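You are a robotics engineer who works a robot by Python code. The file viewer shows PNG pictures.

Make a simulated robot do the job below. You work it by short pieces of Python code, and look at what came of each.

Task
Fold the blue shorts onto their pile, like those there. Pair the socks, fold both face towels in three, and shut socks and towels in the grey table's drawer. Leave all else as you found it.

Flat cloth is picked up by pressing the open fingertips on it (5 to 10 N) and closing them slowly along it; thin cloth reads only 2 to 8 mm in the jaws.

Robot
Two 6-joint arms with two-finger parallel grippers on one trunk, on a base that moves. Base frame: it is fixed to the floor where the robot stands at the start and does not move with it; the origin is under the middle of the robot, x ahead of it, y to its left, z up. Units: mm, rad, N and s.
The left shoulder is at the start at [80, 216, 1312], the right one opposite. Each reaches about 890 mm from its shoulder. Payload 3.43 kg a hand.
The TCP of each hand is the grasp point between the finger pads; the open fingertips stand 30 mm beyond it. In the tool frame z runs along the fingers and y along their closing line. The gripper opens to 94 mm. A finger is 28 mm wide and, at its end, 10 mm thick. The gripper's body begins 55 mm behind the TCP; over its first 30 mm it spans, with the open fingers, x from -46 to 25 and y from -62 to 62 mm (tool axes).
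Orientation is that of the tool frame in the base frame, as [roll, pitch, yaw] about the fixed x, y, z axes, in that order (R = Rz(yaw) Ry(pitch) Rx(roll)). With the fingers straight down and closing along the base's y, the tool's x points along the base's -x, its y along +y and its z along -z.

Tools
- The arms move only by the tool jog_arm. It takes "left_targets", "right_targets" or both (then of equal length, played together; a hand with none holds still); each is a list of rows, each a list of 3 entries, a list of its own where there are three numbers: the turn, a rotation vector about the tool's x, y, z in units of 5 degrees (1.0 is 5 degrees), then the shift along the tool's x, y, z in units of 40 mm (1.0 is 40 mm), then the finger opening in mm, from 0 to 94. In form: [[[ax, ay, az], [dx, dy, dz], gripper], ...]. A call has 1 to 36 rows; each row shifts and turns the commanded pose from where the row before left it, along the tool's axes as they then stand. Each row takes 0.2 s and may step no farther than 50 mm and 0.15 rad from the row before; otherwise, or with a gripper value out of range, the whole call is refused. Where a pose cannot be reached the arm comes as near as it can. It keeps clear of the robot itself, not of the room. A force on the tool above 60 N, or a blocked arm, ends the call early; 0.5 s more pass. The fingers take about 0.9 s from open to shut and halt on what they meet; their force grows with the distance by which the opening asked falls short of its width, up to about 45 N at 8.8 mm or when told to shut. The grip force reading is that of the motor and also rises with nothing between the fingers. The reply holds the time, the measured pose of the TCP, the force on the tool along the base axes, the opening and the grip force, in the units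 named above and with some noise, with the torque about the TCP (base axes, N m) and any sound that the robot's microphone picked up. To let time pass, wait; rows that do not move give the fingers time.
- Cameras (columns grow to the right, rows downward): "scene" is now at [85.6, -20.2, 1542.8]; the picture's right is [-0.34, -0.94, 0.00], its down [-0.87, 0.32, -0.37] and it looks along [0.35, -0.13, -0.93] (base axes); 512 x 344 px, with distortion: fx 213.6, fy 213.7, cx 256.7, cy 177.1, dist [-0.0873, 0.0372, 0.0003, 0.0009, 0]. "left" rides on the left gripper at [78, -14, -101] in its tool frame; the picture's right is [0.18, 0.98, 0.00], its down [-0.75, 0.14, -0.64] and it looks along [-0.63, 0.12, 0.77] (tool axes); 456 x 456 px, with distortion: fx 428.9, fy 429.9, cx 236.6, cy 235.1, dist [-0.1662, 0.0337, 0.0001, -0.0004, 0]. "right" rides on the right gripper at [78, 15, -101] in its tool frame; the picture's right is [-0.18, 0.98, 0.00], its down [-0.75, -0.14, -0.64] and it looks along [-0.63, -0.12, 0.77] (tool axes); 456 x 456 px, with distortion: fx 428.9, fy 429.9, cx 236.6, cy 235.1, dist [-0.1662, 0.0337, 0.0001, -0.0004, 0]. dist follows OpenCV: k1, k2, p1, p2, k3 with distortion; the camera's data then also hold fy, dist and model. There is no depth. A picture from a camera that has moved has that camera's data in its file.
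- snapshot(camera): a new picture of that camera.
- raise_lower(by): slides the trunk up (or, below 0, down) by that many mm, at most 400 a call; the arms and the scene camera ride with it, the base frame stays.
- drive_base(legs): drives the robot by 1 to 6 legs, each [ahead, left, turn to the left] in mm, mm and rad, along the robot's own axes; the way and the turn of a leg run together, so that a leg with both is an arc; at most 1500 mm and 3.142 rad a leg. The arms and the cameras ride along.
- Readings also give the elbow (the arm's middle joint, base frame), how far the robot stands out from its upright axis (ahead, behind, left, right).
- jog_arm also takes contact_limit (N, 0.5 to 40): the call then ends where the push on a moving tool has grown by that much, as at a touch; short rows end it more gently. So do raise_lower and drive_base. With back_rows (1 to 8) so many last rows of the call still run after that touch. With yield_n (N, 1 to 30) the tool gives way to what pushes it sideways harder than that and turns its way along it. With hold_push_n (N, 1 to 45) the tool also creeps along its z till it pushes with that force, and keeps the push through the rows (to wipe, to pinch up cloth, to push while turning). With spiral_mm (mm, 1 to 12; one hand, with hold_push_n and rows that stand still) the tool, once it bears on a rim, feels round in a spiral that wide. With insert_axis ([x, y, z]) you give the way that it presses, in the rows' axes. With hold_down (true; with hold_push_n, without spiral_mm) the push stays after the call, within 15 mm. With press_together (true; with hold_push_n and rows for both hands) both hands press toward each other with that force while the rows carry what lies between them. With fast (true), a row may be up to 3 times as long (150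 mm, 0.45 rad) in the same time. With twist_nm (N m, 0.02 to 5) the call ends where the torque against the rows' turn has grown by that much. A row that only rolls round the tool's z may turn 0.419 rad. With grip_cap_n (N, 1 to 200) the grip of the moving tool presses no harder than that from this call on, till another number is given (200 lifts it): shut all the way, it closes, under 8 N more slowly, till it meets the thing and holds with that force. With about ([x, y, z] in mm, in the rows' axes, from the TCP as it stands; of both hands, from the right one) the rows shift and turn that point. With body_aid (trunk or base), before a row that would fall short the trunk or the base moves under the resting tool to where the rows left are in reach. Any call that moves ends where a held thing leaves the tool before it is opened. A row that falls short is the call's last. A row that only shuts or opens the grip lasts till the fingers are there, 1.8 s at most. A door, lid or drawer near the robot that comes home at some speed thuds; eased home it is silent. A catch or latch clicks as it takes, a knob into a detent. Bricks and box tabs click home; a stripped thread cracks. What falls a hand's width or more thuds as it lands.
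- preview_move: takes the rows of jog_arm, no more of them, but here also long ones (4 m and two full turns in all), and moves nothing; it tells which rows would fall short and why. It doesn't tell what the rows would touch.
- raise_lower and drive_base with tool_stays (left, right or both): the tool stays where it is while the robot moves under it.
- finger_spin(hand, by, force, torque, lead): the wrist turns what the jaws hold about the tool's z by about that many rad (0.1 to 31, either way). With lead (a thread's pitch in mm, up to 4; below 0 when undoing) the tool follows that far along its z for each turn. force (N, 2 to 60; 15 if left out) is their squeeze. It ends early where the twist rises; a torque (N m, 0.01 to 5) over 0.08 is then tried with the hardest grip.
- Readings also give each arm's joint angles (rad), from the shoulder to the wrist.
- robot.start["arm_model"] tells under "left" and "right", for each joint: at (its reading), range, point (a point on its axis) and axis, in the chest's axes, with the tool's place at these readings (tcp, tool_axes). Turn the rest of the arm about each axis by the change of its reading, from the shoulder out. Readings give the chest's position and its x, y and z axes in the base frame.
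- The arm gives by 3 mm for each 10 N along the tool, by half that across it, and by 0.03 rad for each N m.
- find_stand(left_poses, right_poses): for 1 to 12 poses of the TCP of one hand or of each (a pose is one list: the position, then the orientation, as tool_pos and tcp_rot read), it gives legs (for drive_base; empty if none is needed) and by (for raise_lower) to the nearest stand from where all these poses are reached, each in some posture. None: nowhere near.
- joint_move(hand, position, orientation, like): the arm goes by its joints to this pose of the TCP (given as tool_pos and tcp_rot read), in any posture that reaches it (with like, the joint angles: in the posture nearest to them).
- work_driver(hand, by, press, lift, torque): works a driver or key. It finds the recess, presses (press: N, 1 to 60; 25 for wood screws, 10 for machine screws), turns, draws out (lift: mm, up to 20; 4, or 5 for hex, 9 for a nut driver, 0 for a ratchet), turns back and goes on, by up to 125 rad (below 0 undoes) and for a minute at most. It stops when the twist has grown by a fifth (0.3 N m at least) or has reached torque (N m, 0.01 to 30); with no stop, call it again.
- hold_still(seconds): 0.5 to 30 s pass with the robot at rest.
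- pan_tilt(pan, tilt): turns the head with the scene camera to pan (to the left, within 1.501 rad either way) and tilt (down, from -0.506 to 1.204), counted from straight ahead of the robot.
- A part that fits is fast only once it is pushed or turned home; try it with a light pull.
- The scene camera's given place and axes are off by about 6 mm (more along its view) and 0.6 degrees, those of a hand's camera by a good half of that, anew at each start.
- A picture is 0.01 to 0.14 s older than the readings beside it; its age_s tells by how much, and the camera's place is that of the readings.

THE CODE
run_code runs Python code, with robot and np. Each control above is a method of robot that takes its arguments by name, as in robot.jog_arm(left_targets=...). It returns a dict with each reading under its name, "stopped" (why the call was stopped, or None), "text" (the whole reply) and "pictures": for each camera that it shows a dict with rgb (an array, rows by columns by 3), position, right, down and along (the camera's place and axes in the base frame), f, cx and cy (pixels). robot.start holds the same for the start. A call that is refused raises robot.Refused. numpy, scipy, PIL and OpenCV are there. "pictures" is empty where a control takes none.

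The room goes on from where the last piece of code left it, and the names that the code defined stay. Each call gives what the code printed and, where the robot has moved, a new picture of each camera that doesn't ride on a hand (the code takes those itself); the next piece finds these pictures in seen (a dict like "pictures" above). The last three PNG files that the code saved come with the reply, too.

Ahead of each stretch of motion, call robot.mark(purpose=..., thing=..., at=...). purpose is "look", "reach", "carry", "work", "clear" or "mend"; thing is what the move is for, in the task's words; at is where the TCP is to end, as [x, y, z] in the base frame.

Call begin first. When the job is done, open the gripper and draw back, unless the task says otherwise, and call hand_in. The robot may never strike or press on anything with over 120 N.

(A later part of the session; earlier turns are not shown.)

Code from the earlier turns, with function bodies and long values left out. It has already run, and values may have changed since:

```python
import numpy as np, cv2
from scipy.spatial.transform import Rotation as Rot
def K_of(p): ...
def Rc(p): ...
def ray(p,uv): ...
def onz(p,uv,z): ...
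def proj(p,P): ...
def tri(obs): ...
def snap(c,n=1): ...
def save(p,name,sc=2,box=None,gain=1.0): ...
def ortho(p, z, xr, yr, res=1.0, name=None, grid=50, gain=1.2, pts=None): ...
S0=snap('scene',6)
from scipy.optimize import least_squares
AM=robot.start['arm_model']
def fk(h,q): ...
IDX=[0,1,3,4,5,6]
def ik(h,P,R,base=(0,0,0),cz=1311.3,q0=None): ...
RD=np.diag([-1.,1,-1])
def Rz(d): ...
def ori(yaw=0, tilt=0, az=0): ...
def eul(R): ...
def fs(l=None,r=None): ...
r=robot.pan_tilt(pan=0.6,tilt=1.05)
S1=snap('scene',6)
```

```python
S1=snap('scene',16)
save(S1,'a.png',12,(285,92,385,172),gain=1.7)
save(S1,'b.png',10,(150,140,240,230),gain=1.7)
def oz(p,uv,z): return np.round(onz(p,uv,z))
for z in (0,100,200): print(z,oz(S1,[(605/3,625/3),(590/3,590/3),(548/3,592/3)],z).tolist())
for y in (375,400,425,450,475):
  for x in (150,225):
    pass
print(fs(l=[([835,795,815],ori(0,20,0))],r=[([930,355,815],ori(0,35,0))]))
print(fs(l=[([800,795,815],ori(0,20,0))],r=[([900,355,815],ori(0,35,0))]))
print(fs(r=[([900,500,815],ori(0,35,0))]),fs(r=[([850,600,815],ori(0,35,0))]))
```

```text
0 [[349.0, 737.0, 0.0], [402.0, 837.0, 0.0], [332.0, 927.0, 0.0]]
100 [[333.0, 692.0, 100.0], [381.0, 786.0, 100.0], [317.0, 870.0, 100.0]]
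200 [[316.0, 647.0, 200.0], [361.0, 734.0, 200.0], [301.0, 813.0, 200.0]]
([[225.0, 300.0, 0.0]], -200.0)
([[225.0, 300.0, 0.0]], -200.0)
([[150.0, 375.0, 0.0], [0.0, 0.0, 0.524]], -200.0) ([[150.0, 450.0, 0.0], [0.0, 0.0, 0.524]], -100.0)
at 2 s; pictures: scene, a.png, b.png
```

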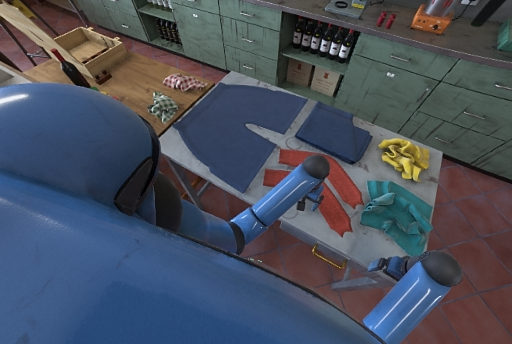

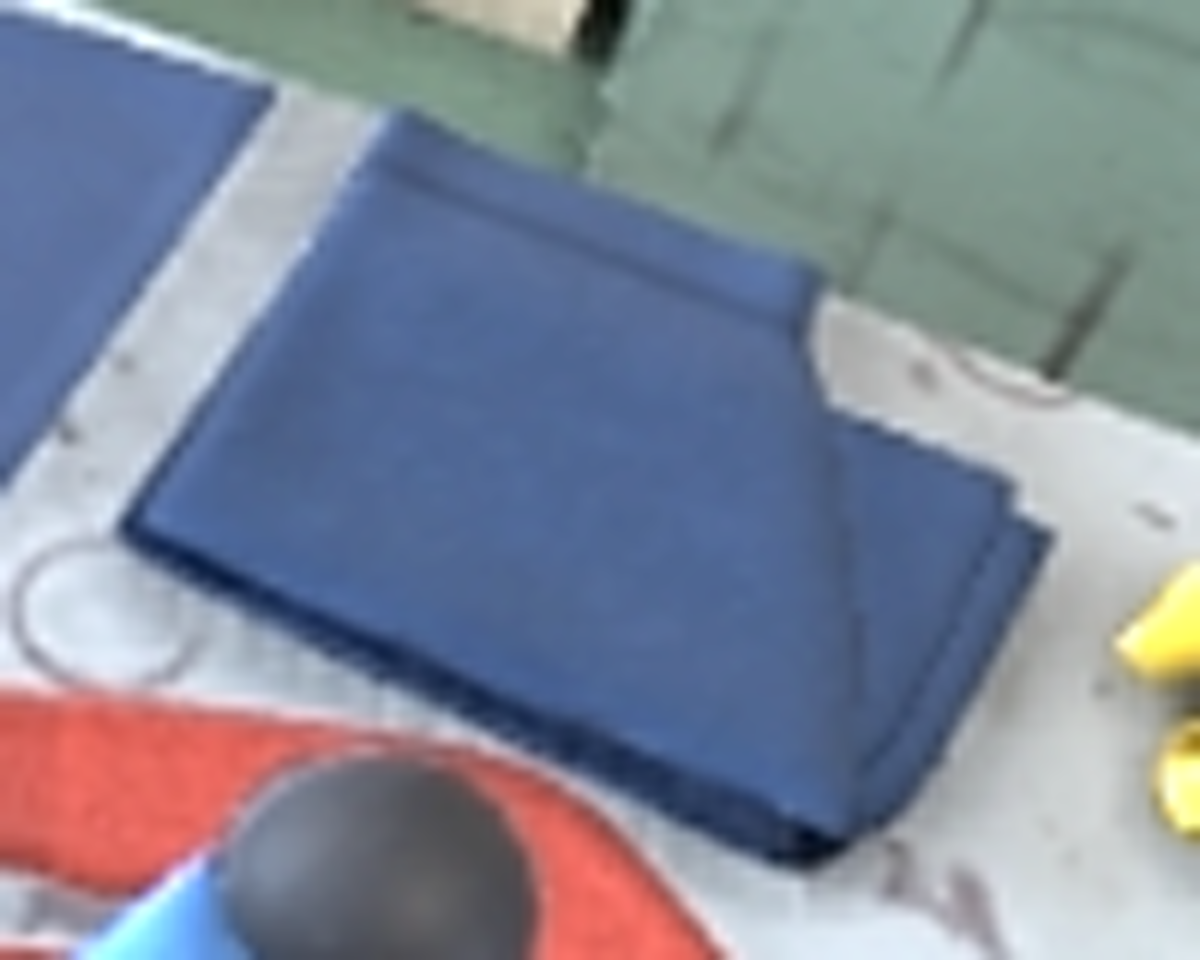

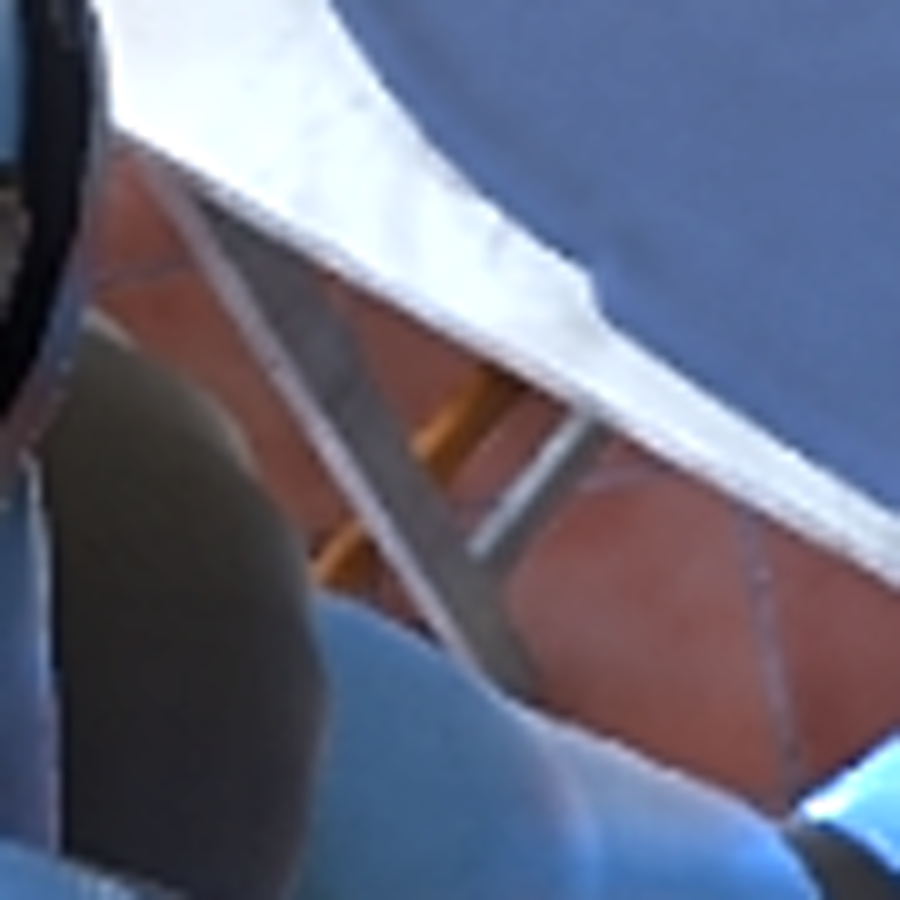

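```python
from scipy.spatial.transform import Slerp
ST={}
def upd(r):
    global ST
    if 'left_tool_pos' in r: ST={k:v for k,v in r.items() if k not in('pictures',)}
    return r
upd(r)
def pose(h): return np.array(ST[h+'_tool_pos'],float),Rot.from_euler('xyz',ST[h+'_tcp_rot']).as_matrix()
def grip(h): return float(ST[h+'_gripper_width'])
GC={'left':94.,'right':94.}
def brief(r=None):
    r=r or ST
    s=f"t={r['time_s']} stop={r.get('stopped')} base={r['robot x, y, heading']} cz={r['chest position'][2]}"
    for h in('left','right'):
        s+=f"\n {h}: {r[h+'_tool_pos']} z={np.round(Rot.from_euler('xyz',r[h+'_tcp_rot']).as_matrix()[:,2],2)} F={r[h+'_wrist_force']} w={r[h+'_gripper_width']} g={r[h+'_grasp_force']} elb={r[h+'_elbow']}"
    ex=[l for l in r['text'].split('\n') if not l.startswith(('time_s','left_','right_','trunk travel','robot x','stands out','chest','head pan'))]
    print(s,*ex)
def rows_of(P0,R0,seq):
    rows=[]
    for P,R,g in seq:
        rv=Rot.from_matrix(R0.T@R).as_rotvec();d=R0.T@(np.array(P)-P0)
        rows.append([(np.degrees(rv)/5).tolist(),(d/40).tolist(),float(np.clip(g,0,94))]);P0=np.array(P,float);R0=R
    return rows
def dense(h,wps,start=None,rnd=25):
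    # wps: list of (P,R or None,g or None); corners rounded
    P,R=start if start else pose(h);g=GC[h];Ps=[P];Rs=[R];gs=[g]
    for w in wps:
        P1=np.array(w[0],float);R1=w[1] if len(w)>1 and w[1] is not None else R;g1=w[2] if len(w)>2 and w[2] is not None else g
        rv=Rot.from_matrix(R.T@R1).as_rotvec();n=max(2,int(max(np.linalg.norm(P1-P),np.linalg.norm(rv)*320)/2))
        for t in np.arange(1,n+1)/n:
            Ps.append(P+(P1-P)*t);Rs.append(R@Rot.from_rotvec(rv*t).as_matrix());gs.append(g+(g1-g)*t)
        P,R,g=P1,R1,g1
    Ps=np.array(Ps);k=int(rnd/2)
    if k>0 and len(wps)>1:
        Q=Ps.copy()
        for i in range(1,len(Ps)-1):
            m=min(k,i,len(Ps)-1-i);Q[i]=Ps[i-m:i+m+1].mean(0)
        Ps=Q
    return Ps,Rs,np.array(gs)
def plan(left=None,right=None,step=40,rnd=25,n=None,ease=True):
    D={h:dense(h,w,rnd=rnd) for h,w in(('left',left),('right',right)) if w}
    if n is None:
        n=max(1,int(np.ceil(max((len(d[0])-1)*2 for d in D.values())/step*(1.18 if ease else 1))))
    t=np.arange(1,n+1)/n
    if ease and n>3:
        v=np.minimum(1,np.minimum(np.arange(1,n+1),np.arange(n,0,-1))/1.8);t=np.cumsum(v)/v.sum()
    S={}
    for h,(Ps,Rs,gs) in D.items():
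        u=t*(len(Ps)-1);S[h]=[]
        for a in u:
            i=min(int(a),len(Ps)-2);f=a-i
            S[h].append((Ps[i]*(1-f)+Ps[i+1]*f,Rs[i]@Rot.from_rotvec(f*Rot.from_matrix(Rs[i].T@Rs[i+1]).as_rotvec()).as_matrix(),gs[i]*(1-f)+gs[i+1]*f))
    return S
def check(S,base=None,cz=None,q0=None,verbose=True):
    base=base if base is not None else ST['robot x, y, heading'];cz=cz or ST['chest position'][2];ok=True;qs={}
    for h,seq in S.items():
        q=np.array(ST[h+'_joint angles']) if q0 is None else q0[h];es=[];el=[];dq=0
        for i,(P,R,g) in enumerate(seq):
            q1,e=ik(h,P,R,base,cz,q);dq=max(dq,np.abs(q1-q).max()) if (i or q0 is None) else 0;q=q1;es.append(e)
            el.append(Rz(np.degrees(base[2]))@fk(h,q)[2][3]+[base[0],base[1],cz])
        el=np.array(el);j=el[:,2].argmin();ok&=max(es)<3;qs[h]=q
        if verbose: print(h,'n',len(seq),'maxerr',round(max(es),1),'@',int(np.argmax(es)),'low elbow',np.round(el[j]),'maxdq',round(dq,2),'qend',np.round(q,2))
    return ok,qs
def rows_kw(S):
    return {h+'_targets':rows_of(*pose(h),S[h]) for h in S}
def run(S,quiet=False,**kw):
    R=rows_kw(S);n=len(next(iter(R.values())))
    for i in range(0,n,36):
        r=upd(robot.jog_arm(**{k:v[i:i+36] for k,v in R.items()},**kw))
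        if r['stopped']: break
    for h in S: GC[h]=S[h][-1][2]
    if not quiet: brief(r)
    return r
def prev(S):
    print(robot.preview_move(**{k:v[:36] for k,v in rows_kw(S).items()})['text'])
def tcp_for(C,R):
    # TCP so that the lowest line of the fingertips lies at C
    low=-np.sign(R[2,0])*14*R[:,0] if abs(R[2,0])>0.03 else 0
    return np.array(C,float)-30*R[:,2]-low
TH=3.56
for base in ((205,385,np.radians(TH)),(205,385,np.radians(10))):
 for cz in (1311,1260,1210):
  for t in (15,20,25,30,35,40):
    R=ori(TH,t,TH);q,e=ik('right',tcp_for([988,375,783],R),R,base,cz)
    if e<1: print(np.round(base,2),cz,'right tilt',t,np.round(q,2));break
  for t in (-20,-10,0,10,20):
    R=ori(TH,t,TH);q,e=ik('left',tcp_for([838,770,783],R),R,base,cz)
    if e<1: print('    left tilt',t,np.round(q,2));break
```

```text
[2.05e+02 3.85e+02 6.00e-02] 1311 right tilt 35 [-0.27  0.91  0.    0.35 -0.24 -0.68  0.41]
    left tilt -10 [ 0.21  0.98  0.    0.32 -0.04 -1.47 -0.2 ]
[2.05e+02 3.85e+02 6.00e-02] 1260 right tilt 25 [-0.25  1.08  0.    0.22 -0.14 -0.88  0.31]
    left tilt -10 [ 0.21  0.86  0.    0.72 -0.04 -1.75 -0.21]
[2.05e+02 3.85e+02 6.00e-02] 1210 right tilt 20 [-0.24  1.13  0.    0.3  -0.09 -1.09  0.27]
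    left tilt -10 [ 0.21  0.85  0.    0.89 -0.04 -1.91 -0.22]
[2.05e+02 3.85e+02 1.70e-01] 1311 right tilt 25 [-0.13  0.94  0.    0.34 -0.13 -0.86  0.31]
    left tilt 0 [ 0.09  0.91  0.    0.46 -0.   -1.37 -0.2 ]
[2.05e+02 3.85e+02 1.70e-01] 1260 right tilt 20 [-0.12  0.95  0.    0.52 -0.09 -1.13  0.26]
    left tilt -10 [ 0.08  1.09  0.    0.25 -0.03 -1.51 -0.19]
[2.05e+02 3.85e+02 1.70e-01] 1210 right tilt 15 [-0.12  1.03  0.    0.52 -0.06 -1.3   0.24]
    left tilt -10 [ 0.08  0.97  0.    0.66 -0.03 -1.8  -0.2 ]
at 2 s; pictures: none, as the robot has not moved
```

```python
robot.mark(purpose='reach',thing='blue shorts',at=[640,735,960])
S=plan(left=[([458,110,910],None,None),([470,320,980],ori(0,0,0),60)],right=[([385,-268,910],None,None),([520,-170,980],ori(0,15,0),60)],step=45)
ok,_=check(S)
if ok:
    r=run(S)
    r=upd(robot.drive_base(legs=[[195,372,np.radians(TH)]]));brief(r)
```

```text
left n 8 maxerr 67.5 @ 7 low elbow [151. 210. 955.] maxdq 0.11 qend [ 0.26  0.16  0.    2.13 -0.   -2.01 -0.26]
right n 8 maxerr 35.9 @ 2 low elbow [  73. -214.  947.] maxdq 0.08 qend [-0.12  0.26  0.    2.08 -0.03 -2.01  0.09]
at 2 s; pictures: none, as the robot has not moved
```

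```python
S=plan(left=[([490,110,900],ori(0,12,0),None),([560,320,970],ori(0,25,0),60)],right=[([420,-268,895],ori(0,14,0),None),([590,-150,970],ori(0,30,0),60)],step=45)
ok,_=check(S)
if ok:
    robot.mark(purpose='reach',thing='blue shorts',at=[735,735,970])
    r=run(S)
    r=upd(robot.drive_base(legs=[[195,372,np.radians(TH)]]));brief(r)
```

```text
left n 9 maxerr 0.0 @ 4 low elbow [164. 187. 959.] maxdq 0.09 qend [ 0.26  0.31  0.    1.97  0.11 -1.85 -0.2 ]
right n 9 maxerr 0.0 @ 7 low elbow [  76. -215.  947.] maxdq 0.07 qend [-0.16  0.31  0.    1.94 -0.08 -1.73  0.12]
t=3.9 stop=None base=[-3.0, 0.9, -0.002] cz=1311.3
 left: [559.6, 320.5, 969.2] z=[ 0.42 -0.   -0.91] F=[-2.2, 1.0, -0.2] w=60.0 g=0.0 elb=[217.0, 252.0, 976.0]
 right: [590.1, -149.3, 970.6] z=[ 0.5   0.   -0.87] F=[0.5, 0.9, 0.2] w=60.0 g=0.1 elb=[222.0, -193.0, 977.0] left joints allow a turn about the tool's z of: [2.793, -3.142] right joints allow a turn about the tool's z of: [2.793, -3.142]
t=6.6 stop=None base=[183.8, 379.1, 0.064] cz=1311.3
 left: [721.2, 730.0, 971.1] z=[ 0.42  0.03 -0.91] F=[-0.6, 0.3, 0.6] w=60.0 g=0.0 elb=[385.0, 643.0, 976.0]
 right: [780.6, 262.7, 970.5] z=[ 0.5   0.04 -0.87] F=[-0.2, 1.9, -0.7] w=60.0 g=0.1 elb=[416.0, 199.0, 976.0]
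at 7 s; pictures: scene
```

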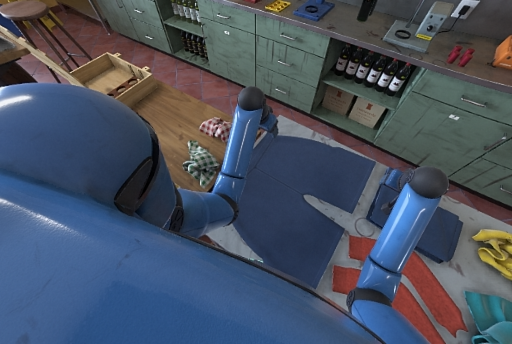

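```python
S2=snap('scene',8);L2=snap('left',3);R2=snap('right',3)
cv2.imwrite('h.png',cv2.resize(np.clip(np.hstack([L2['rgb'],R2['rgb']])*1.4,0,255).astype(np.uint8),None,fx=1.7,fy=1.7,interpolation=cv2.INTER_CUBIC)[:,:,::-1])
_=ortho(S2,785,(250,1100),(-150,1100),1.0,'o.png',gain=1.4)
```

```text
at 7 s; pictures: h.png, o.png
```

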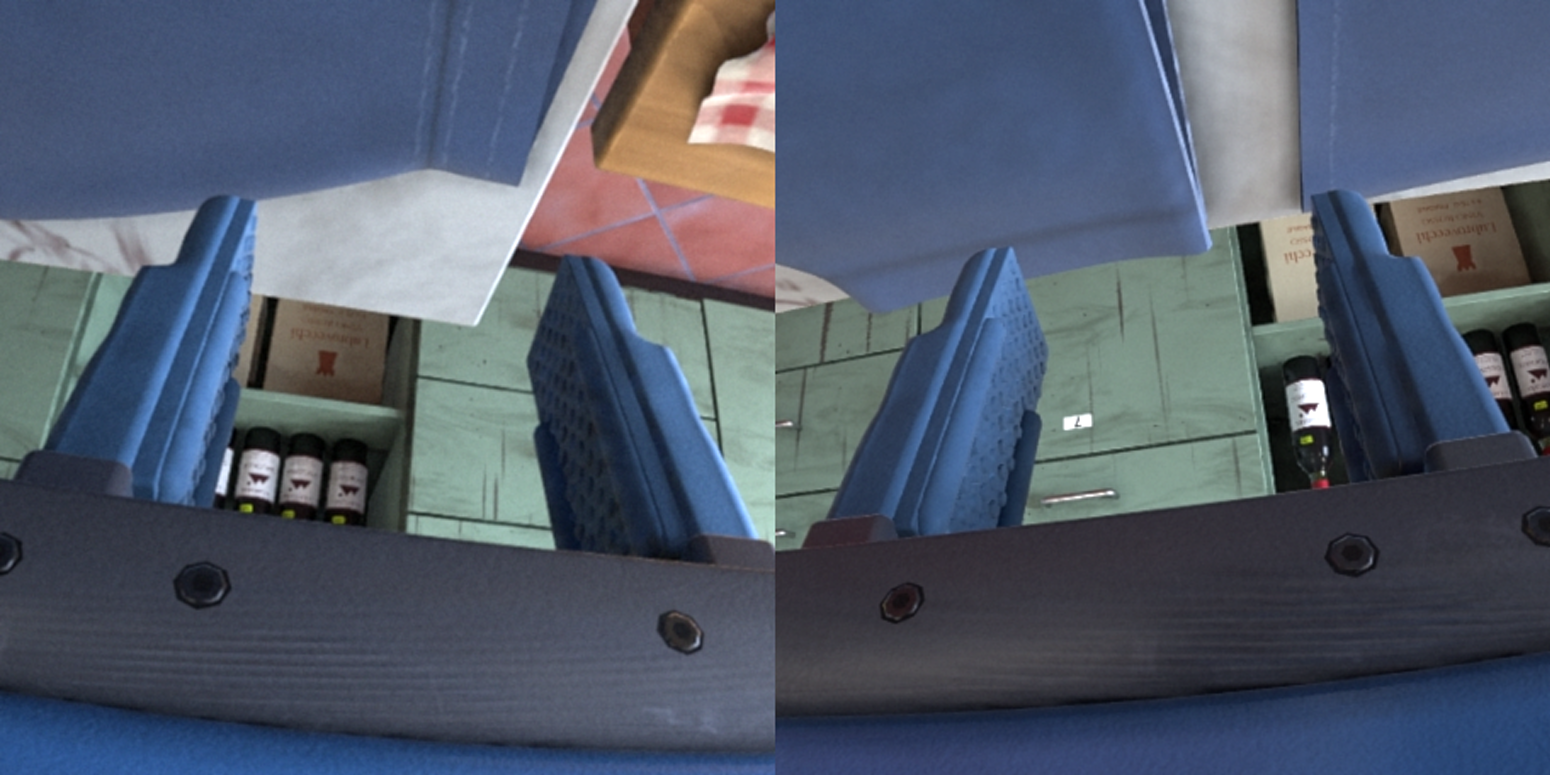

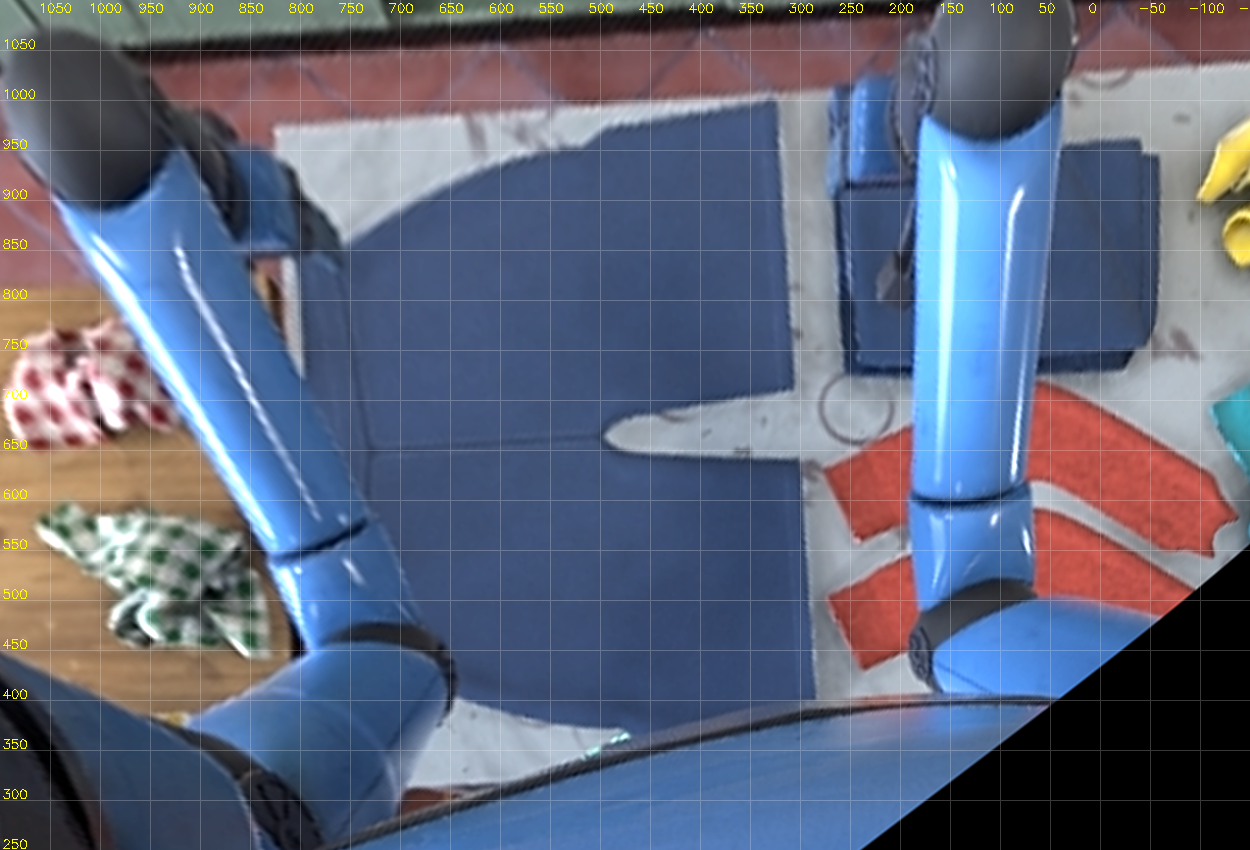

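```python
def via(p,x,y,z=785): return proj(p,[[x,y,z]])[0]
def hp(u,v,s=1.7): return ((u+.5)/s-.5,(v+.5)/s-.5)
def T(obs):
    X,e=tri(obs);print(np.round(X,1),np.round(e,1));return X
T([(L2,hp(478,325)),(S1,via(S1,973,829)),(S2,via(S2,973,826))])
T([(L2,hp(520,184)),(S1,via(S1,852,812))])
T([(R2,hp(1301-775,198)),(S1,via(S1,1000,333)),(S2,via(S2,999,325))])
T([(S1,via(S1,663,503)),(S2,via(S2,663,497))])
T([(S1,via(S1,640,308)),(S2,via(S2,639,299))])
print('pile');T([(R2,hp(1210-775,250)),(S1,via(S1,1021,283))]);T([(R2,hp(875-775,314)),(S1,via(S1,1035,92))])
T([(S1,via(S1,965,-19)),(S2,via(S2,960,-40))]);T([(S1,via(S1,948,-41)),(S2,via(S2,945,-58))])
for z in (785,790,795,800): print(z,oz(L2,[hp(520,184),hp(428,169),hp(478,325)],z).tolist(),oz(R2,[hp(1301-775,198),hp(1550-775,162)],z).tolist())
save(R2,'a.png',5,(170,0,330,170),gain=1.6)
```

```text
[960.4 818.4 799.9] [4.3 3.6 0.9]
[843.2 801.1 798. ] [3. 3.]
[986.6 327.1 796. ] [1.8 1.5 1.5]
[656.3 496.4 795.6] [1.2 1.2]
[629.9 302.1 801. ] [1.3 1.3]
pile
[980.9 273.5 820.2] [2.2 2.2]
[989.4  89.8 823.8] [1.5 1.5]
[924.6 -16.7 822.2] [1.4 1.4]
[917.  -38.5 814.6] [1.5 1.5]
785 [[861.0, 807.0, 785.0], [865.0, 762.0, 785.0], [991.0, 829.0, 785.0]] [[1000.0, 329.0, 785.0], [991.0, 470.0, 785.0]]
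790 [[856.0, 805.0, 790.0], [860.0, 761.0, 790.0], [983.0, 826.0, 790.0]] [[992.0, 327.0, 790.0], [984.0, 465.0, 790.0]]
795 [[851.0, 803.0, 795.0], [855.0, 760.0, 795.0], [975.0, 824.0, 795.0]] [[985.0, 326.0, 795.0], [977.0, 461.0, 795.0]]
800 [[845.0, 801.0, 800.0], [849.0, 759.0, 800.0], [968.0, 822.0, 800.0]] [[978.0, 325.0, 800.0], [970.0, 457.0, 800.0]]
at 7 s; pictures: a.png
```

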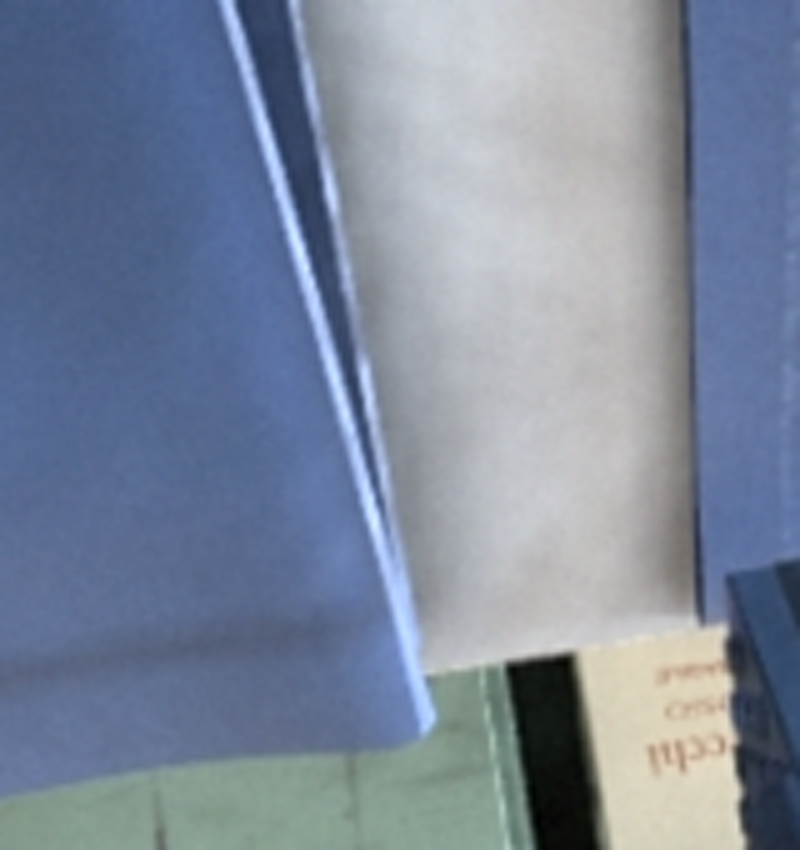

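```python
ZT=796.
U=Rz(TH)@[1,0,0];V=Rz(TH)@[0,1,0];Z=np.array([0,0,1.])
OP=46
RL=ori(TH,0,TH);RR=ori(TH,30,TH)
CL=np.array([849,802,ZT+2])-V*(12+OP/2)-U*16
CR=np.array([984,326,ZT+2])+V*(12+OP/2)-U*17
PL=tcp_for(CL,RL);PR=tcp_for(CR,RR);print(PL,PR)
print(ik('left',PL,RL,ST['robot x, y, heading'],1236),ik('right',PR,RR,ST['robot x, y, heading'],1236),ik('right',PR+Z*30,RR,ST['robot x, y, heading'],1236))
print(ik('left',[780,745,885],ori(TH,12,TH),ST['robot x, y, heading'],1236))
```

```text
[835.20415612 766.07403875 828.        ] [961.989428   359.69830795 830.98076211]
(array([ 2.13216961e-01,  8.16615880e-01,  0.00000000e+00,  9.26249094e-01,
       -8.44453334e-05, -1.74297920e+00, -2.15276599e-01]), np.float64(4.744063654466325e-13)) (array([-0.24238639,  0.82501674,  0.        ,  0.83382056, -0.132856  ,
       -1.15170225,  0.26708454]), np.float64(2.155995963015984e-13)) (array([-0.24238059,  0.82742036,  0.        ,  0.92308949, -0.12816983,
       -1.24259748,  0.25427494]), np.float64(2.624695103745631e-13))
(array([ 0.22095911,  0.54819744,  0.        ,  1.58931942,  0.04906813,
       -1.93282991, -0.2009254 ]), np.float64(3.471761193886264e-12))
at 7 s; pictures: none, as the robot has not moved
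```

```python
RR=ori(TH,24,TH);PR=tcp_for(CR,RR)
print(ik('right',PR,RR,ST['robot x, y, heading'],1251))
robot.mark(purpose='reach',thing='blue shorts',at=PR.tolist())
r=upd(robot.raise_lower(by=-60));brief(r)
S=plan(left=[(PL+Z*14,RL,OP)],right=[(PR+Z*45-U*45,RR,OP),(PR+Z*14,RR,OP)])
ok,_=check(S)
if ok: run(S)
def hands(name='h.png',n=2,gain=1.4):
    global HL,HR
    HL=snap('left',n);HR=snap('right',n)
    cv2.imwrite(name,cv2.resize(np.clip(np.hstack([HL['rgb'],HR['rgb']])*float(gain),0,255).astype(np.uint8),None,fx=1.7,fy=1.7,interpolation=cv2.INTER_CUBIC)[:,:,::-1])
hands()
```

```text
(array([-0.23375329,  0.95871583,  0.        ,  0.55563319, -0.10638993,
       -1.10826554,  0.26368636]), np.float64(3.4545938843277985e-13))
t=7.9 stop=None base=[183.8, 379.1, 0.064] cz=1251.5
 left: [721.9, 731.8, 910.3] z=[ 0.42  0.03 -0.91] F=[0.5, 0.2, 1.5] w=60.0 g=0.1 elb=[385.0, 643.0, 917.1]
 right: [781.2, 264.5, 910.8] z=[ 0.5   0.04 -0.87] F=[0.4, 1.5, -0.3] w=60.0 g=0.0 elb=[416.0, 198.0, 917.0]
left n 7 maxerr 0.0 @ 2 low elbow [397. 647. 922.] maxdq 0.22 qend [ 0.21  0.82  0.    0.92 -0.   -1.74 -0.22]
right n 7 maxerr 0.0 @ 3 low elbow [430. 205. 923.] maxdq 0.28 qend [-0.23  0.94  0.    0.63 -0.1  -1.17  0.26]
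t=9.8 stop=None base=[183.8, 379.1, 0.064] cz=1251.5
 left: [835.6, 765.3, 842.1] z=[-0.  0. -1.] F=[0.2, 0.1, 0.9] w=47.0 g=0.0 elb=[529.0, 678.0, 1032.0]
 right: [965.8, 360.2, 844.5] z=[ 0.4   0.02 -0.92] F=[1.3, 1.1, 1.0] w=46.2 g=0.0 elb=[580.0, 262.0, 1074.0] left joints allow a turn about the tool's z of: [2.793, -3.142] right joints allow a turn about the tool's z of: [2.618, -3.142]
at 10 s; pictures: scene, h.png
```

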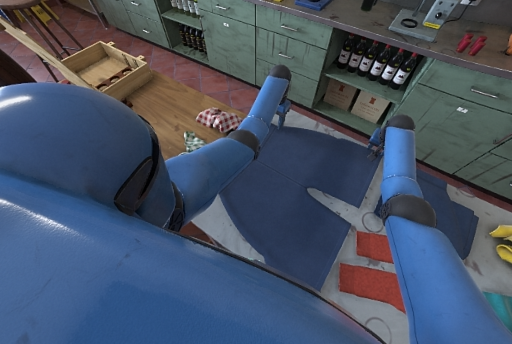

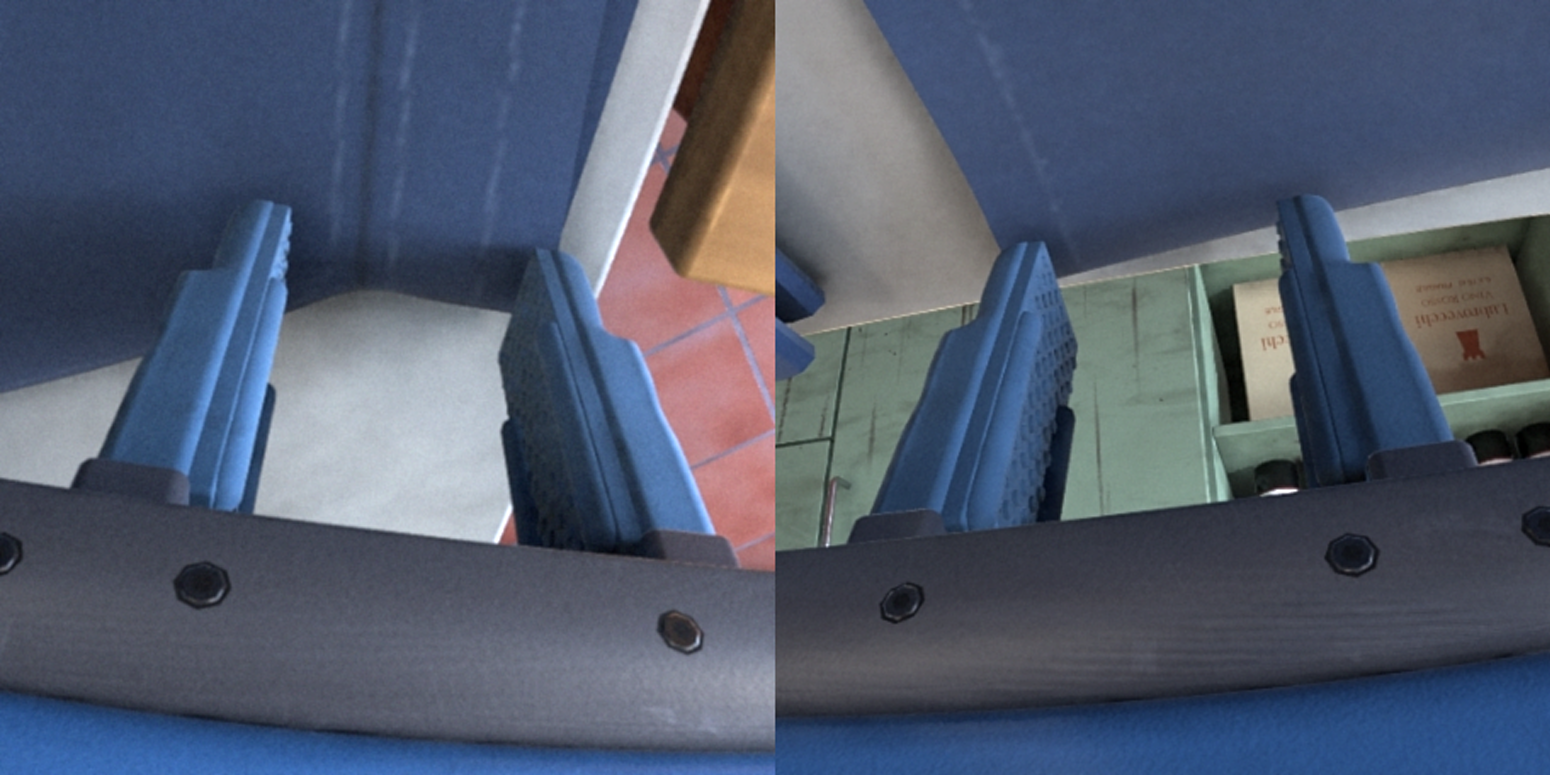

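```python
T([(L2,hp(428,169)),(HL,hp(364,288))])
for z in (794,797,800):
    print(z,oz(HL,[hp(364,288),hp(512,313),hp(560,245),hp(638,0)],z).tolist(),oz(HR,[hp(1000-775,248),hp(866-775,0),hp(1060-775,277),hp(1340-775,208),hp(1548-775,170),hp(1548-775,215),hp(810-775,333)],z).tolist())
def tips(h):
    P,R=pose(h);w=grip(h)
    return np.array([P+30*R[:,2]+s*w/2*R[:,1]+t*14*R[:,0] for s in(-1,1) for t in(1,-1)])
print(np.round(tips('left')),np.round(proj(HL,tips('left'))*1.7))
print(np.round(tips('right')),np.round(proj(HR,tips('right'))*1.7+[775,0]))
```

```text
[842.1 758.4 806.7] [0.7 0.7]
794 [[849.0, 760.0, 794.0], [848.0, 797.0, 794.0], [827.0, 801.0, 794.0], [773.0, 797.0, 794.0]] [[986.0, 319.0, 794.0], [917.0, 318.0, 794.0], [1000.0, 330.0, 794.0], [987.0, 400.0, 794.0], [981.0, 449.0, 794.0], [998.0, 455.0, 794.0], [1008.0, 255.0, 794.0]]
797 [[848.0, 760.0, 797.0], [846.0, 796.0, 797.0], [826.0, 800.0, 797.0], [773.0, 796.0, 797.0]] [[982.0, 320.0, 797.0], [915.0, 319.0, 797.0], [996.0, 331.0, 797.0], [984.0, 399.0, 797.0], [978.0, 447.0, 797.0], [994.0, 453.0, 797.0], [1004.0, 258.0, 797.0]]
800 [[846.0, 760.0, 800.0], [844.0, 795.0, 800.0], [825.0, 799.0, 800.0], [772.0, 795.0, 800.0]] [[978.0, 322.0, 800.0], [914.0, 320.0, 800.0], [992.0, 332.0, 800.0], [980.0, 399.0, 800.0], [974.0, 445.0, 800.0], [990.0, 450.0, 800.0], [1000.0, 261.0, 800.0]]
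[[823. 741. 812.]
 [851. 743. 812.]
 [820. 788. 812.]
 [848. 790. 812.]] [[292. 202.]
 [280. 320.]
 [527. 241.]
 [491. 352.]]
[[966. 337. 811.]
 [992. 339. 823.]
 [964. 383. 811.]
 [989. 385. 823.]] [[1051.  245.]
 [1087.  354.]
 [1279.  205.]
 [1292.  323.]]
at 10 s; pictures: none, as the robot has not moved
```

```python
robot.mark(purpose='reach',thing='blue shorts',at=PR.tolist())
S={h:[(pose(h)[0]-Z*7,pose(h)[1],OP)]*6 for h in('left','right')}
r=run(S,hold_push_n=7)
print(np.round(tips('left'),1),np.round(tips('right'),1))
```

```text
t=11.1 stop=None base=[183.8, 379.1, 0.064] cz=1251.7
 left: [834.4, 765.8, 833.2] z=[-0.  0. -1.] F=[0.1, 1.0, 5.8] w=45.8 g=0.0 elb=[528.0, 678.0, 1031.0]
 right: [968.2, 360.7, 835.4] z=[ 0.41  0.02 -0.91] F=[-1.7, 0.2, 5.6] w=46.2 g=0.2 elb=[588.0, 264.0, 1089.0] left joints allow a turn about the tool's z of: [2.793, -3.142] right joints allow a turn about the tool's z of: [2.618, -3.142]
[[821.8 742.1 803.2]
 [849.8 743.9 803.2]
 [819.  787.8 803.2]
 [847.  789.6 803.2]] [[969.  337.6 802.3]
 [994.5 339.1 813.7]
 [966.3 383.7 802.3]
 [991.8 385.2 813.7]]
at 11 s; pictures: scene
```

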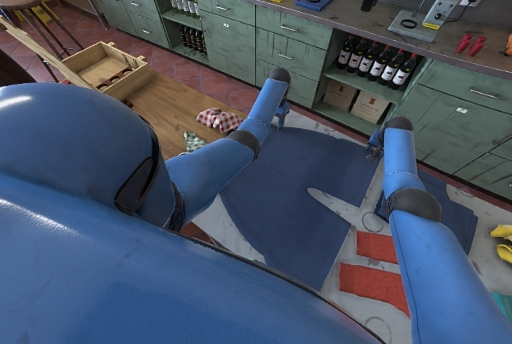

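```python
ZT=801.
def pinch(shifts,n=8,push=7,tail=3,**kw):
    S={}
    for h,sh in shifts.items():
        P,R=pose(h);g0=GC[h]
        S[h]=[(P+np.array(sh)*min(1,i/n),R,g0*max(0,1-i/n)) for i in range(1,n+tail+1)]
    return run(S,hold_push_n=push,**kw)
robot.mark(purpose='reach',thing='blue shorts',at=(pose('right')[0]+V*20).tolist())
r=pinch({'left':-V*20,'right':V*20})
hands()
```

```text
t=13.5 stop=None base=[183.8, 379.1, 0.064] cz=1251.6
 left: [835.0, 746.6, 833.5] z=[-0.  0. -1.] F=[-1.5, 3.7, 7.1] w=7.8 g=38.0 elb=[527.0, 668.0, 1026.0]
 right: [968.2, 379.8, 835.2] z=[ 0.41  0.02 -0.91] F=[-0.7, -1.3, 7.5] w=3.5 g=17.9 elb=[595.0, 276.0, 1114.0] left joints allow a turn about the tool's z of: [2.793, -3.142] right joints allow a turn about the tool's z of: [2.618, -3.316]
at 14 s; pictures: scene, h.png
```

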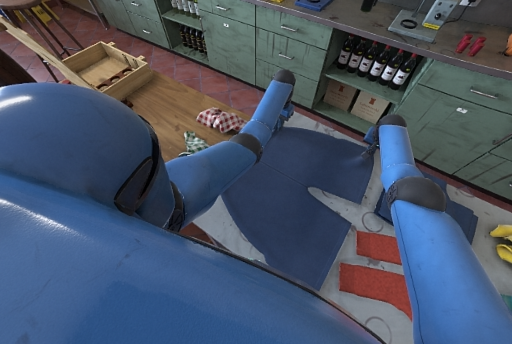

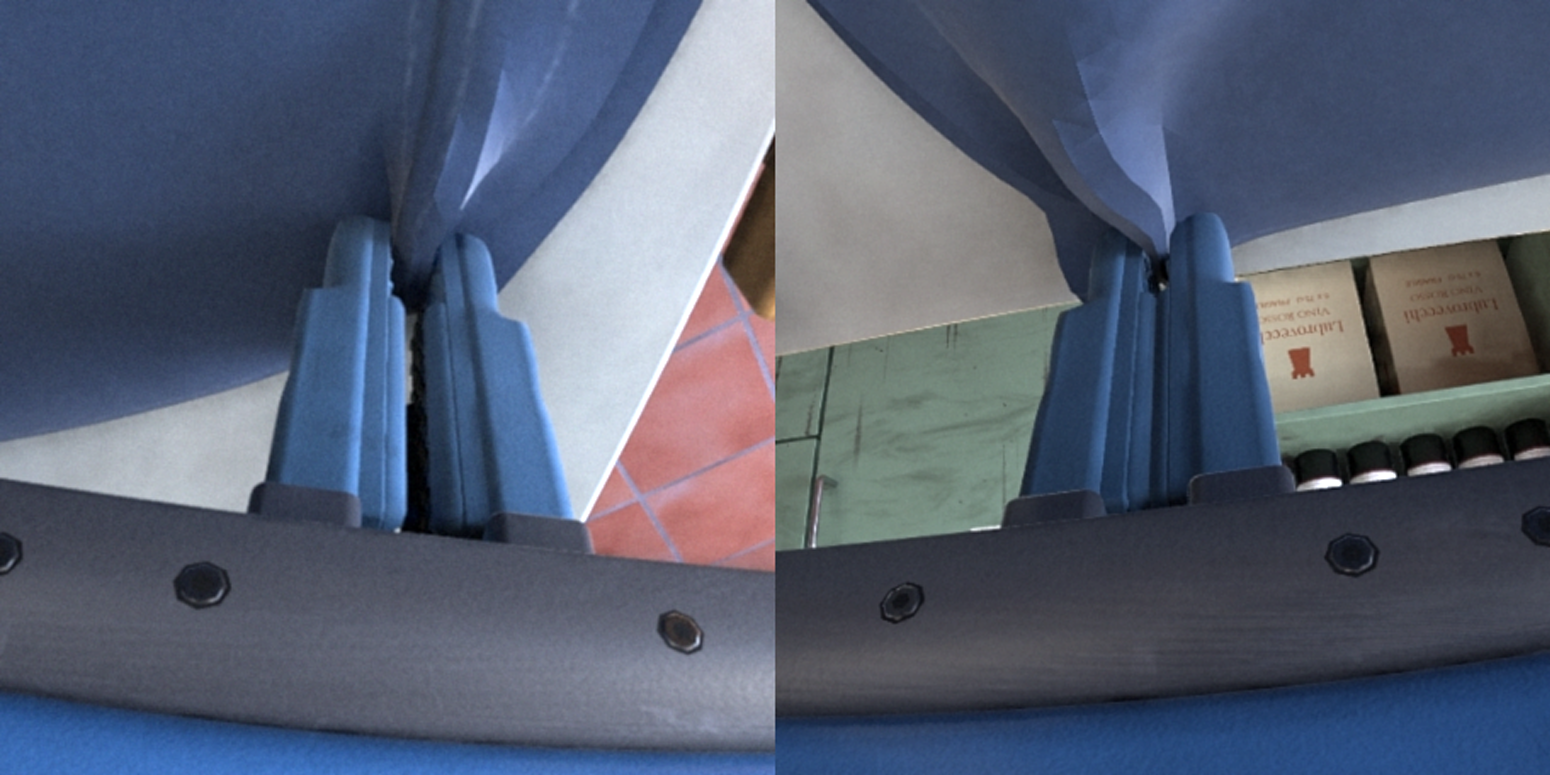

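```python
AX=np.array([654,496,803.]);Ua=Rz(3.1)@[1,0,0];Va=Rz(3.1)@[0,1,0]
def tipc(h):
    P,R=pose(h);return P+30*R[:,2]
def at_tip(C,R): return np.array(C,float)-30*R[:,2]
cl,cr=tipc('left'),tipc('right')
vl,vr=(cl-AX)@Va,(cr-AX)@Va;rl,rr=(cl-AX)@Ua,(cr-AX)@Ua;print(rl,rr,vl,vr)
def F(u,v,z): return AX+Ua*u+Va*v+Z*z
A=130
l1=[(at_tip(F(rl-10,vl-2,45),ori(TH,8,TH)),ori(TH,8,TH)),(at_tip(F(165,vl-3,85),ori(TH,18,TH)),ori(TH,18,TH)),(at_tip(F(A-10,vl-4,135),ori(TH,35,TH)),ori(TH,35,TH))]
r1=[(at_tip(F(rr-15,vr,75),ori(TH,30,TH)),ori(TH,30,TH)),(at_tip(F(240,vr+2,175),ori(TH,40,TH)),ori(TH,40,TH)),(at_tip(F(A,vr+4,245),ori(TH,52,TH)),ori(TH,52,TH))]
S1p=plan(left=l1,right=r1,step=28);ok,qs=check(S1p);prev(S1p)
b2=np.array(ST['robot x, y, heading'])-np.r_[Ua[:2]*2*A,0]
for h,c,t in(('left',F(-rl+5,vl,22),50),('right',F(-rr+5,vr,22),62)):
    R=ori(TH,t,TH);q,e=ik(h,at_tip(c,R),R,b2,1251,qs[h]);print(h,np.round(q,2),e,np.round(Rz(TH)@fk(h,q)[2][3]+[b2[0],b2[1],1251]))
S2p=plan(left=[(at_tip(F(-rl+5+2*A,vl,22),ori(TH,50,TH)),ori(TH,50,TH))],right=[(at_tip(F(-rr+5+2*A,vr,22),ori(TH,62,TH)),ori(TH,62,TH))]);prev(S2p)
```

```text
194.28715474041428 319.907703454375 240.46280354178074 -132.96541740915683
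left n 14 maxerr 0.0 @ 1 low elbow [397. 651. 923.] maxdq 0.12 qend [ 0.27  0.34  0.    2.05  0.16 -1.8  -0.19]
right n 14 maxerr 0.0 @ 4 low elbow [438. 264. 939.] maxdq 0.31 qend [-0.47  0.44  0.    2.17 -0.37 -1.74  0.24]
every row is in reach
left [ 0.37 -0.09  0.    2.06  0.31 -1.15 -0.37] 3.301120260468585e-13 [ -6. 587. 887.]
right [-0.91 -0.39  0.    2.18 -0.88 -1.13  1.02] 3.713149471976673e-12 [-40.  71. 901.]
every row is in reach
at 14 s; pictures: scene
```

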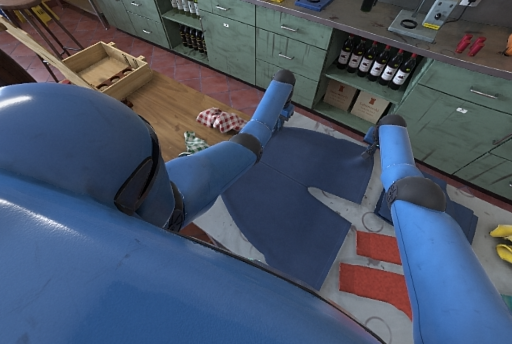

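```python
robot.mark(purpose='work',thing='blue shorts',at=r1[-1][0].tolist())
r=run(S1p)
hands()
save(snap('scene',3),'s.png',3,gain=1.3)
```

```text
t=16.8 stop=None base=[183.7, 379.1, 0.064] cz=1251.6
 left: [745.4, 737.1, 958.7] z=[ 0.57  0.03 -0.82] F=[-1.1, -0.6, -0.4] w=7.2 g=34.4 elb=[396.0, 649.0, 922.0]
 right: [768.6, 372.7, 1063.5] z=[ 0.78  0.05 -0.62] F=[1.0, 2.5, 0.7] w=3.5 g=18.1 elb=[438.0, 262.0, 939.0] left joints allow a turn about the tool's z of: [2.793, -3.142] right joints allow a turn about the tool's z of: [2.618, -3.142]
at 18 s; pictures: scene, h.png, s.png
```

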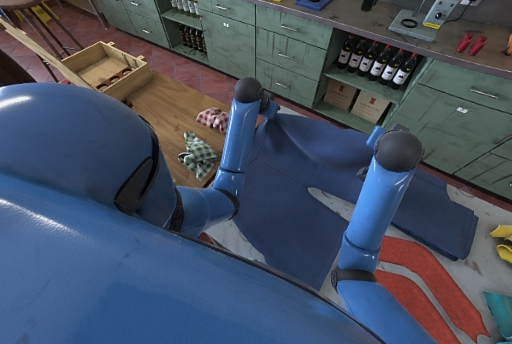

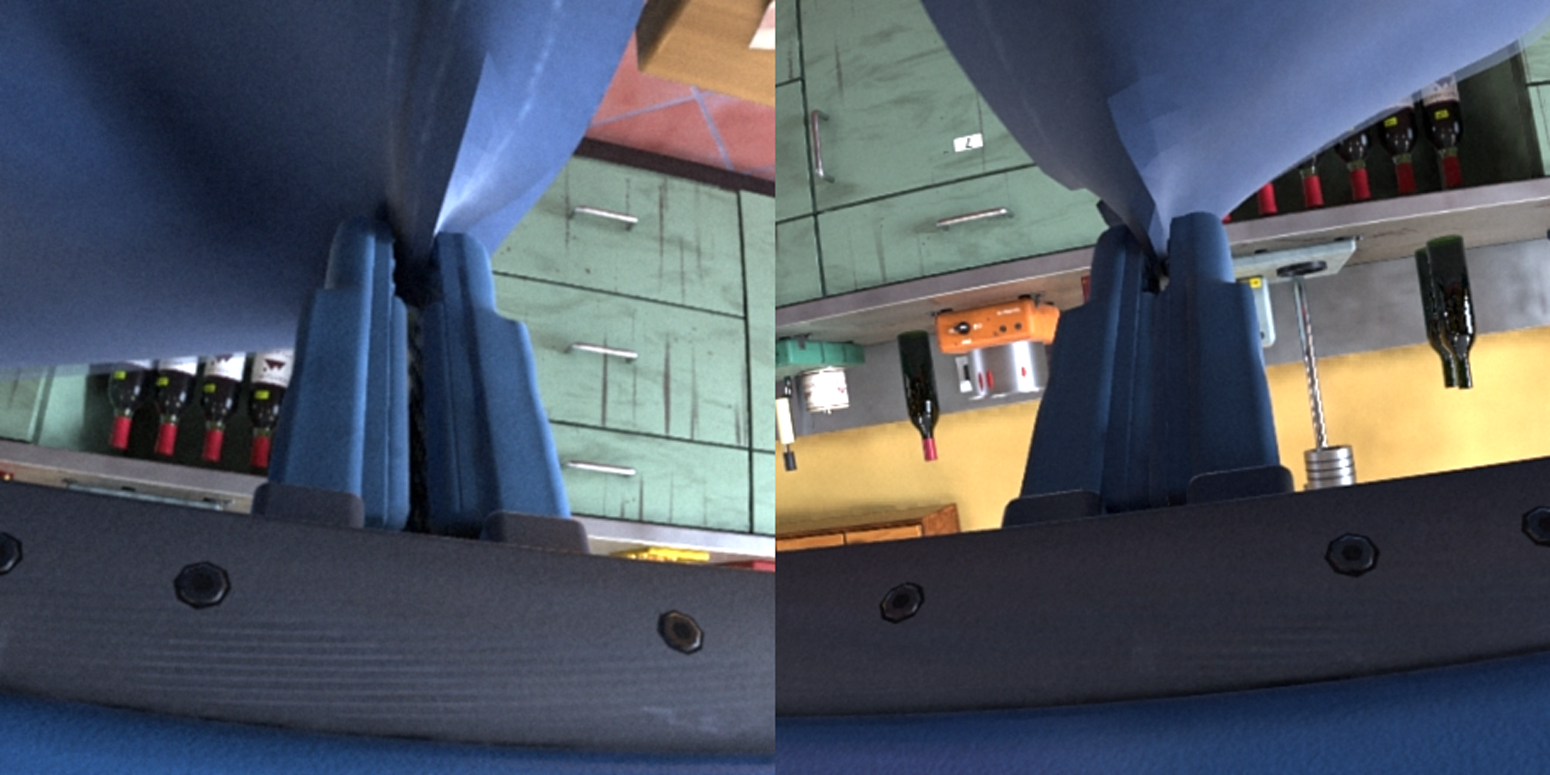

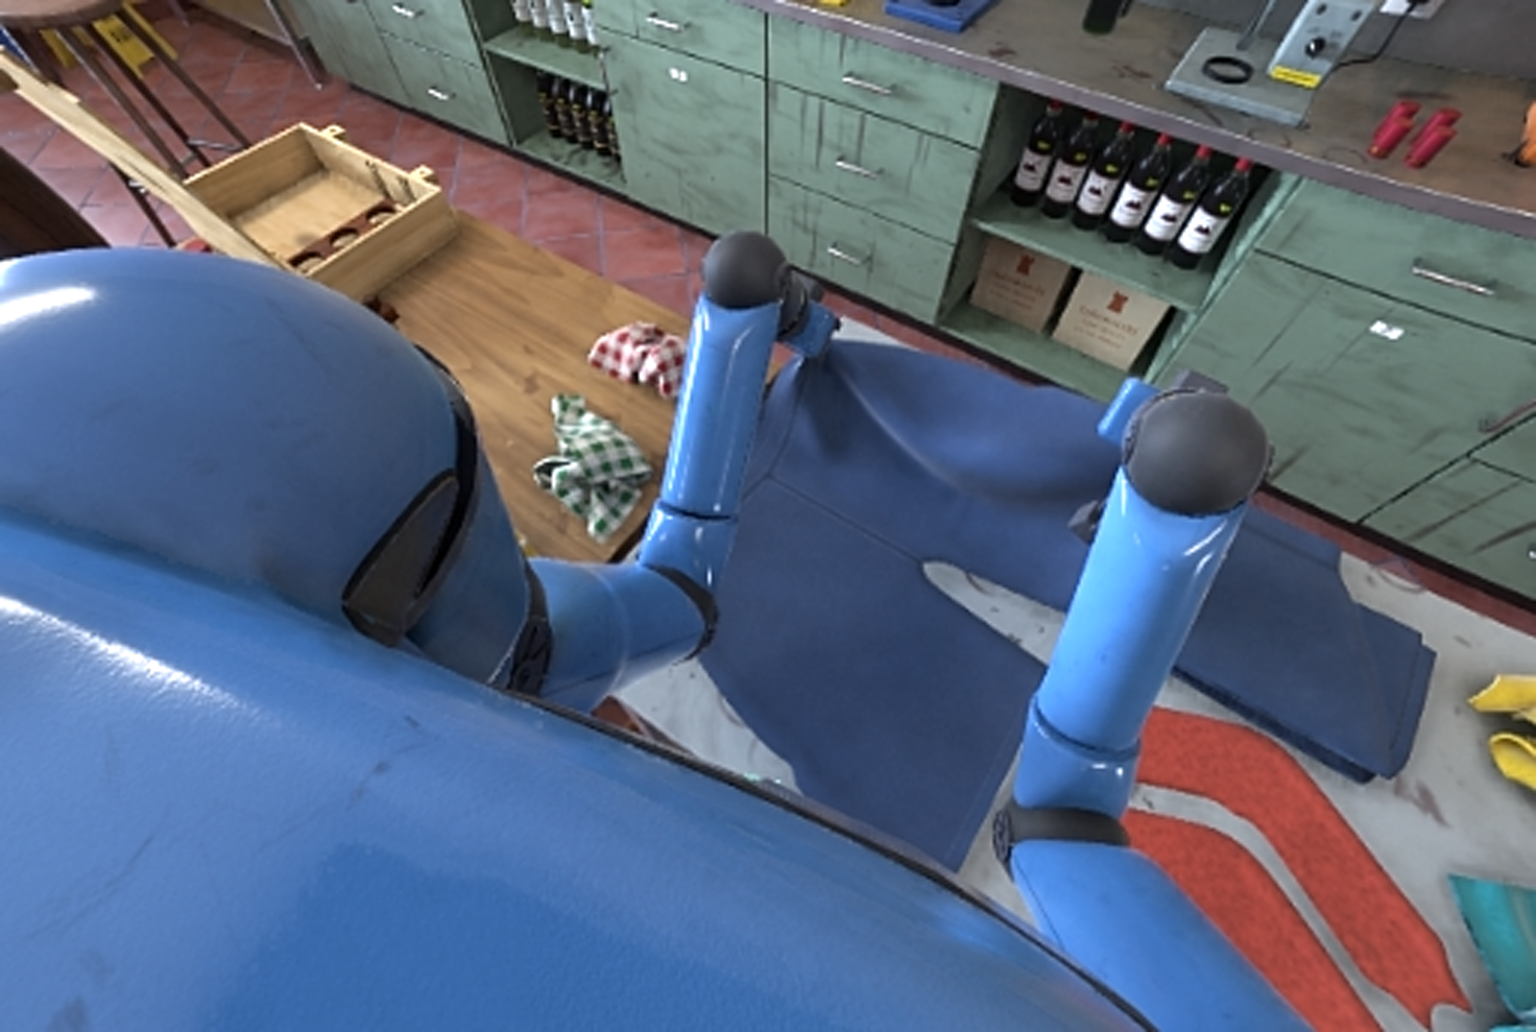

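```python
robot.mark(purpose='work',thing='blue shorts',at=(pose('right')[0]-Ua*260).tolist())
r=upd(robot.drive_base(legs=[[-260,0,0]]));brief(r)
hands()
Sx=snap('scene',3);save(Sx,'s.png',5,(170,60,450,260),gain=1.3)
```

```text
t=20.2 stop=None base=[-79.9, 362.1, 0.059] cz=1251.6
 left: [484.5, 719.1, 958.6] z=[ 0.57  0.03 -0.82] F=[0.0, 1.3, -1.5] w=7.0 g=33.8 elb=[135.0, 632.0, 922.0]
 right: [506.2, 354.7, 1063.3] z=[ 0.78  0.05 -0.62] F=[0.5, 2.3, -0.2] w=3.5 g=17.7 elb=[175.0, 245.0, 939.0]
at 20 s; pictures: scene, h.png, s.png
```

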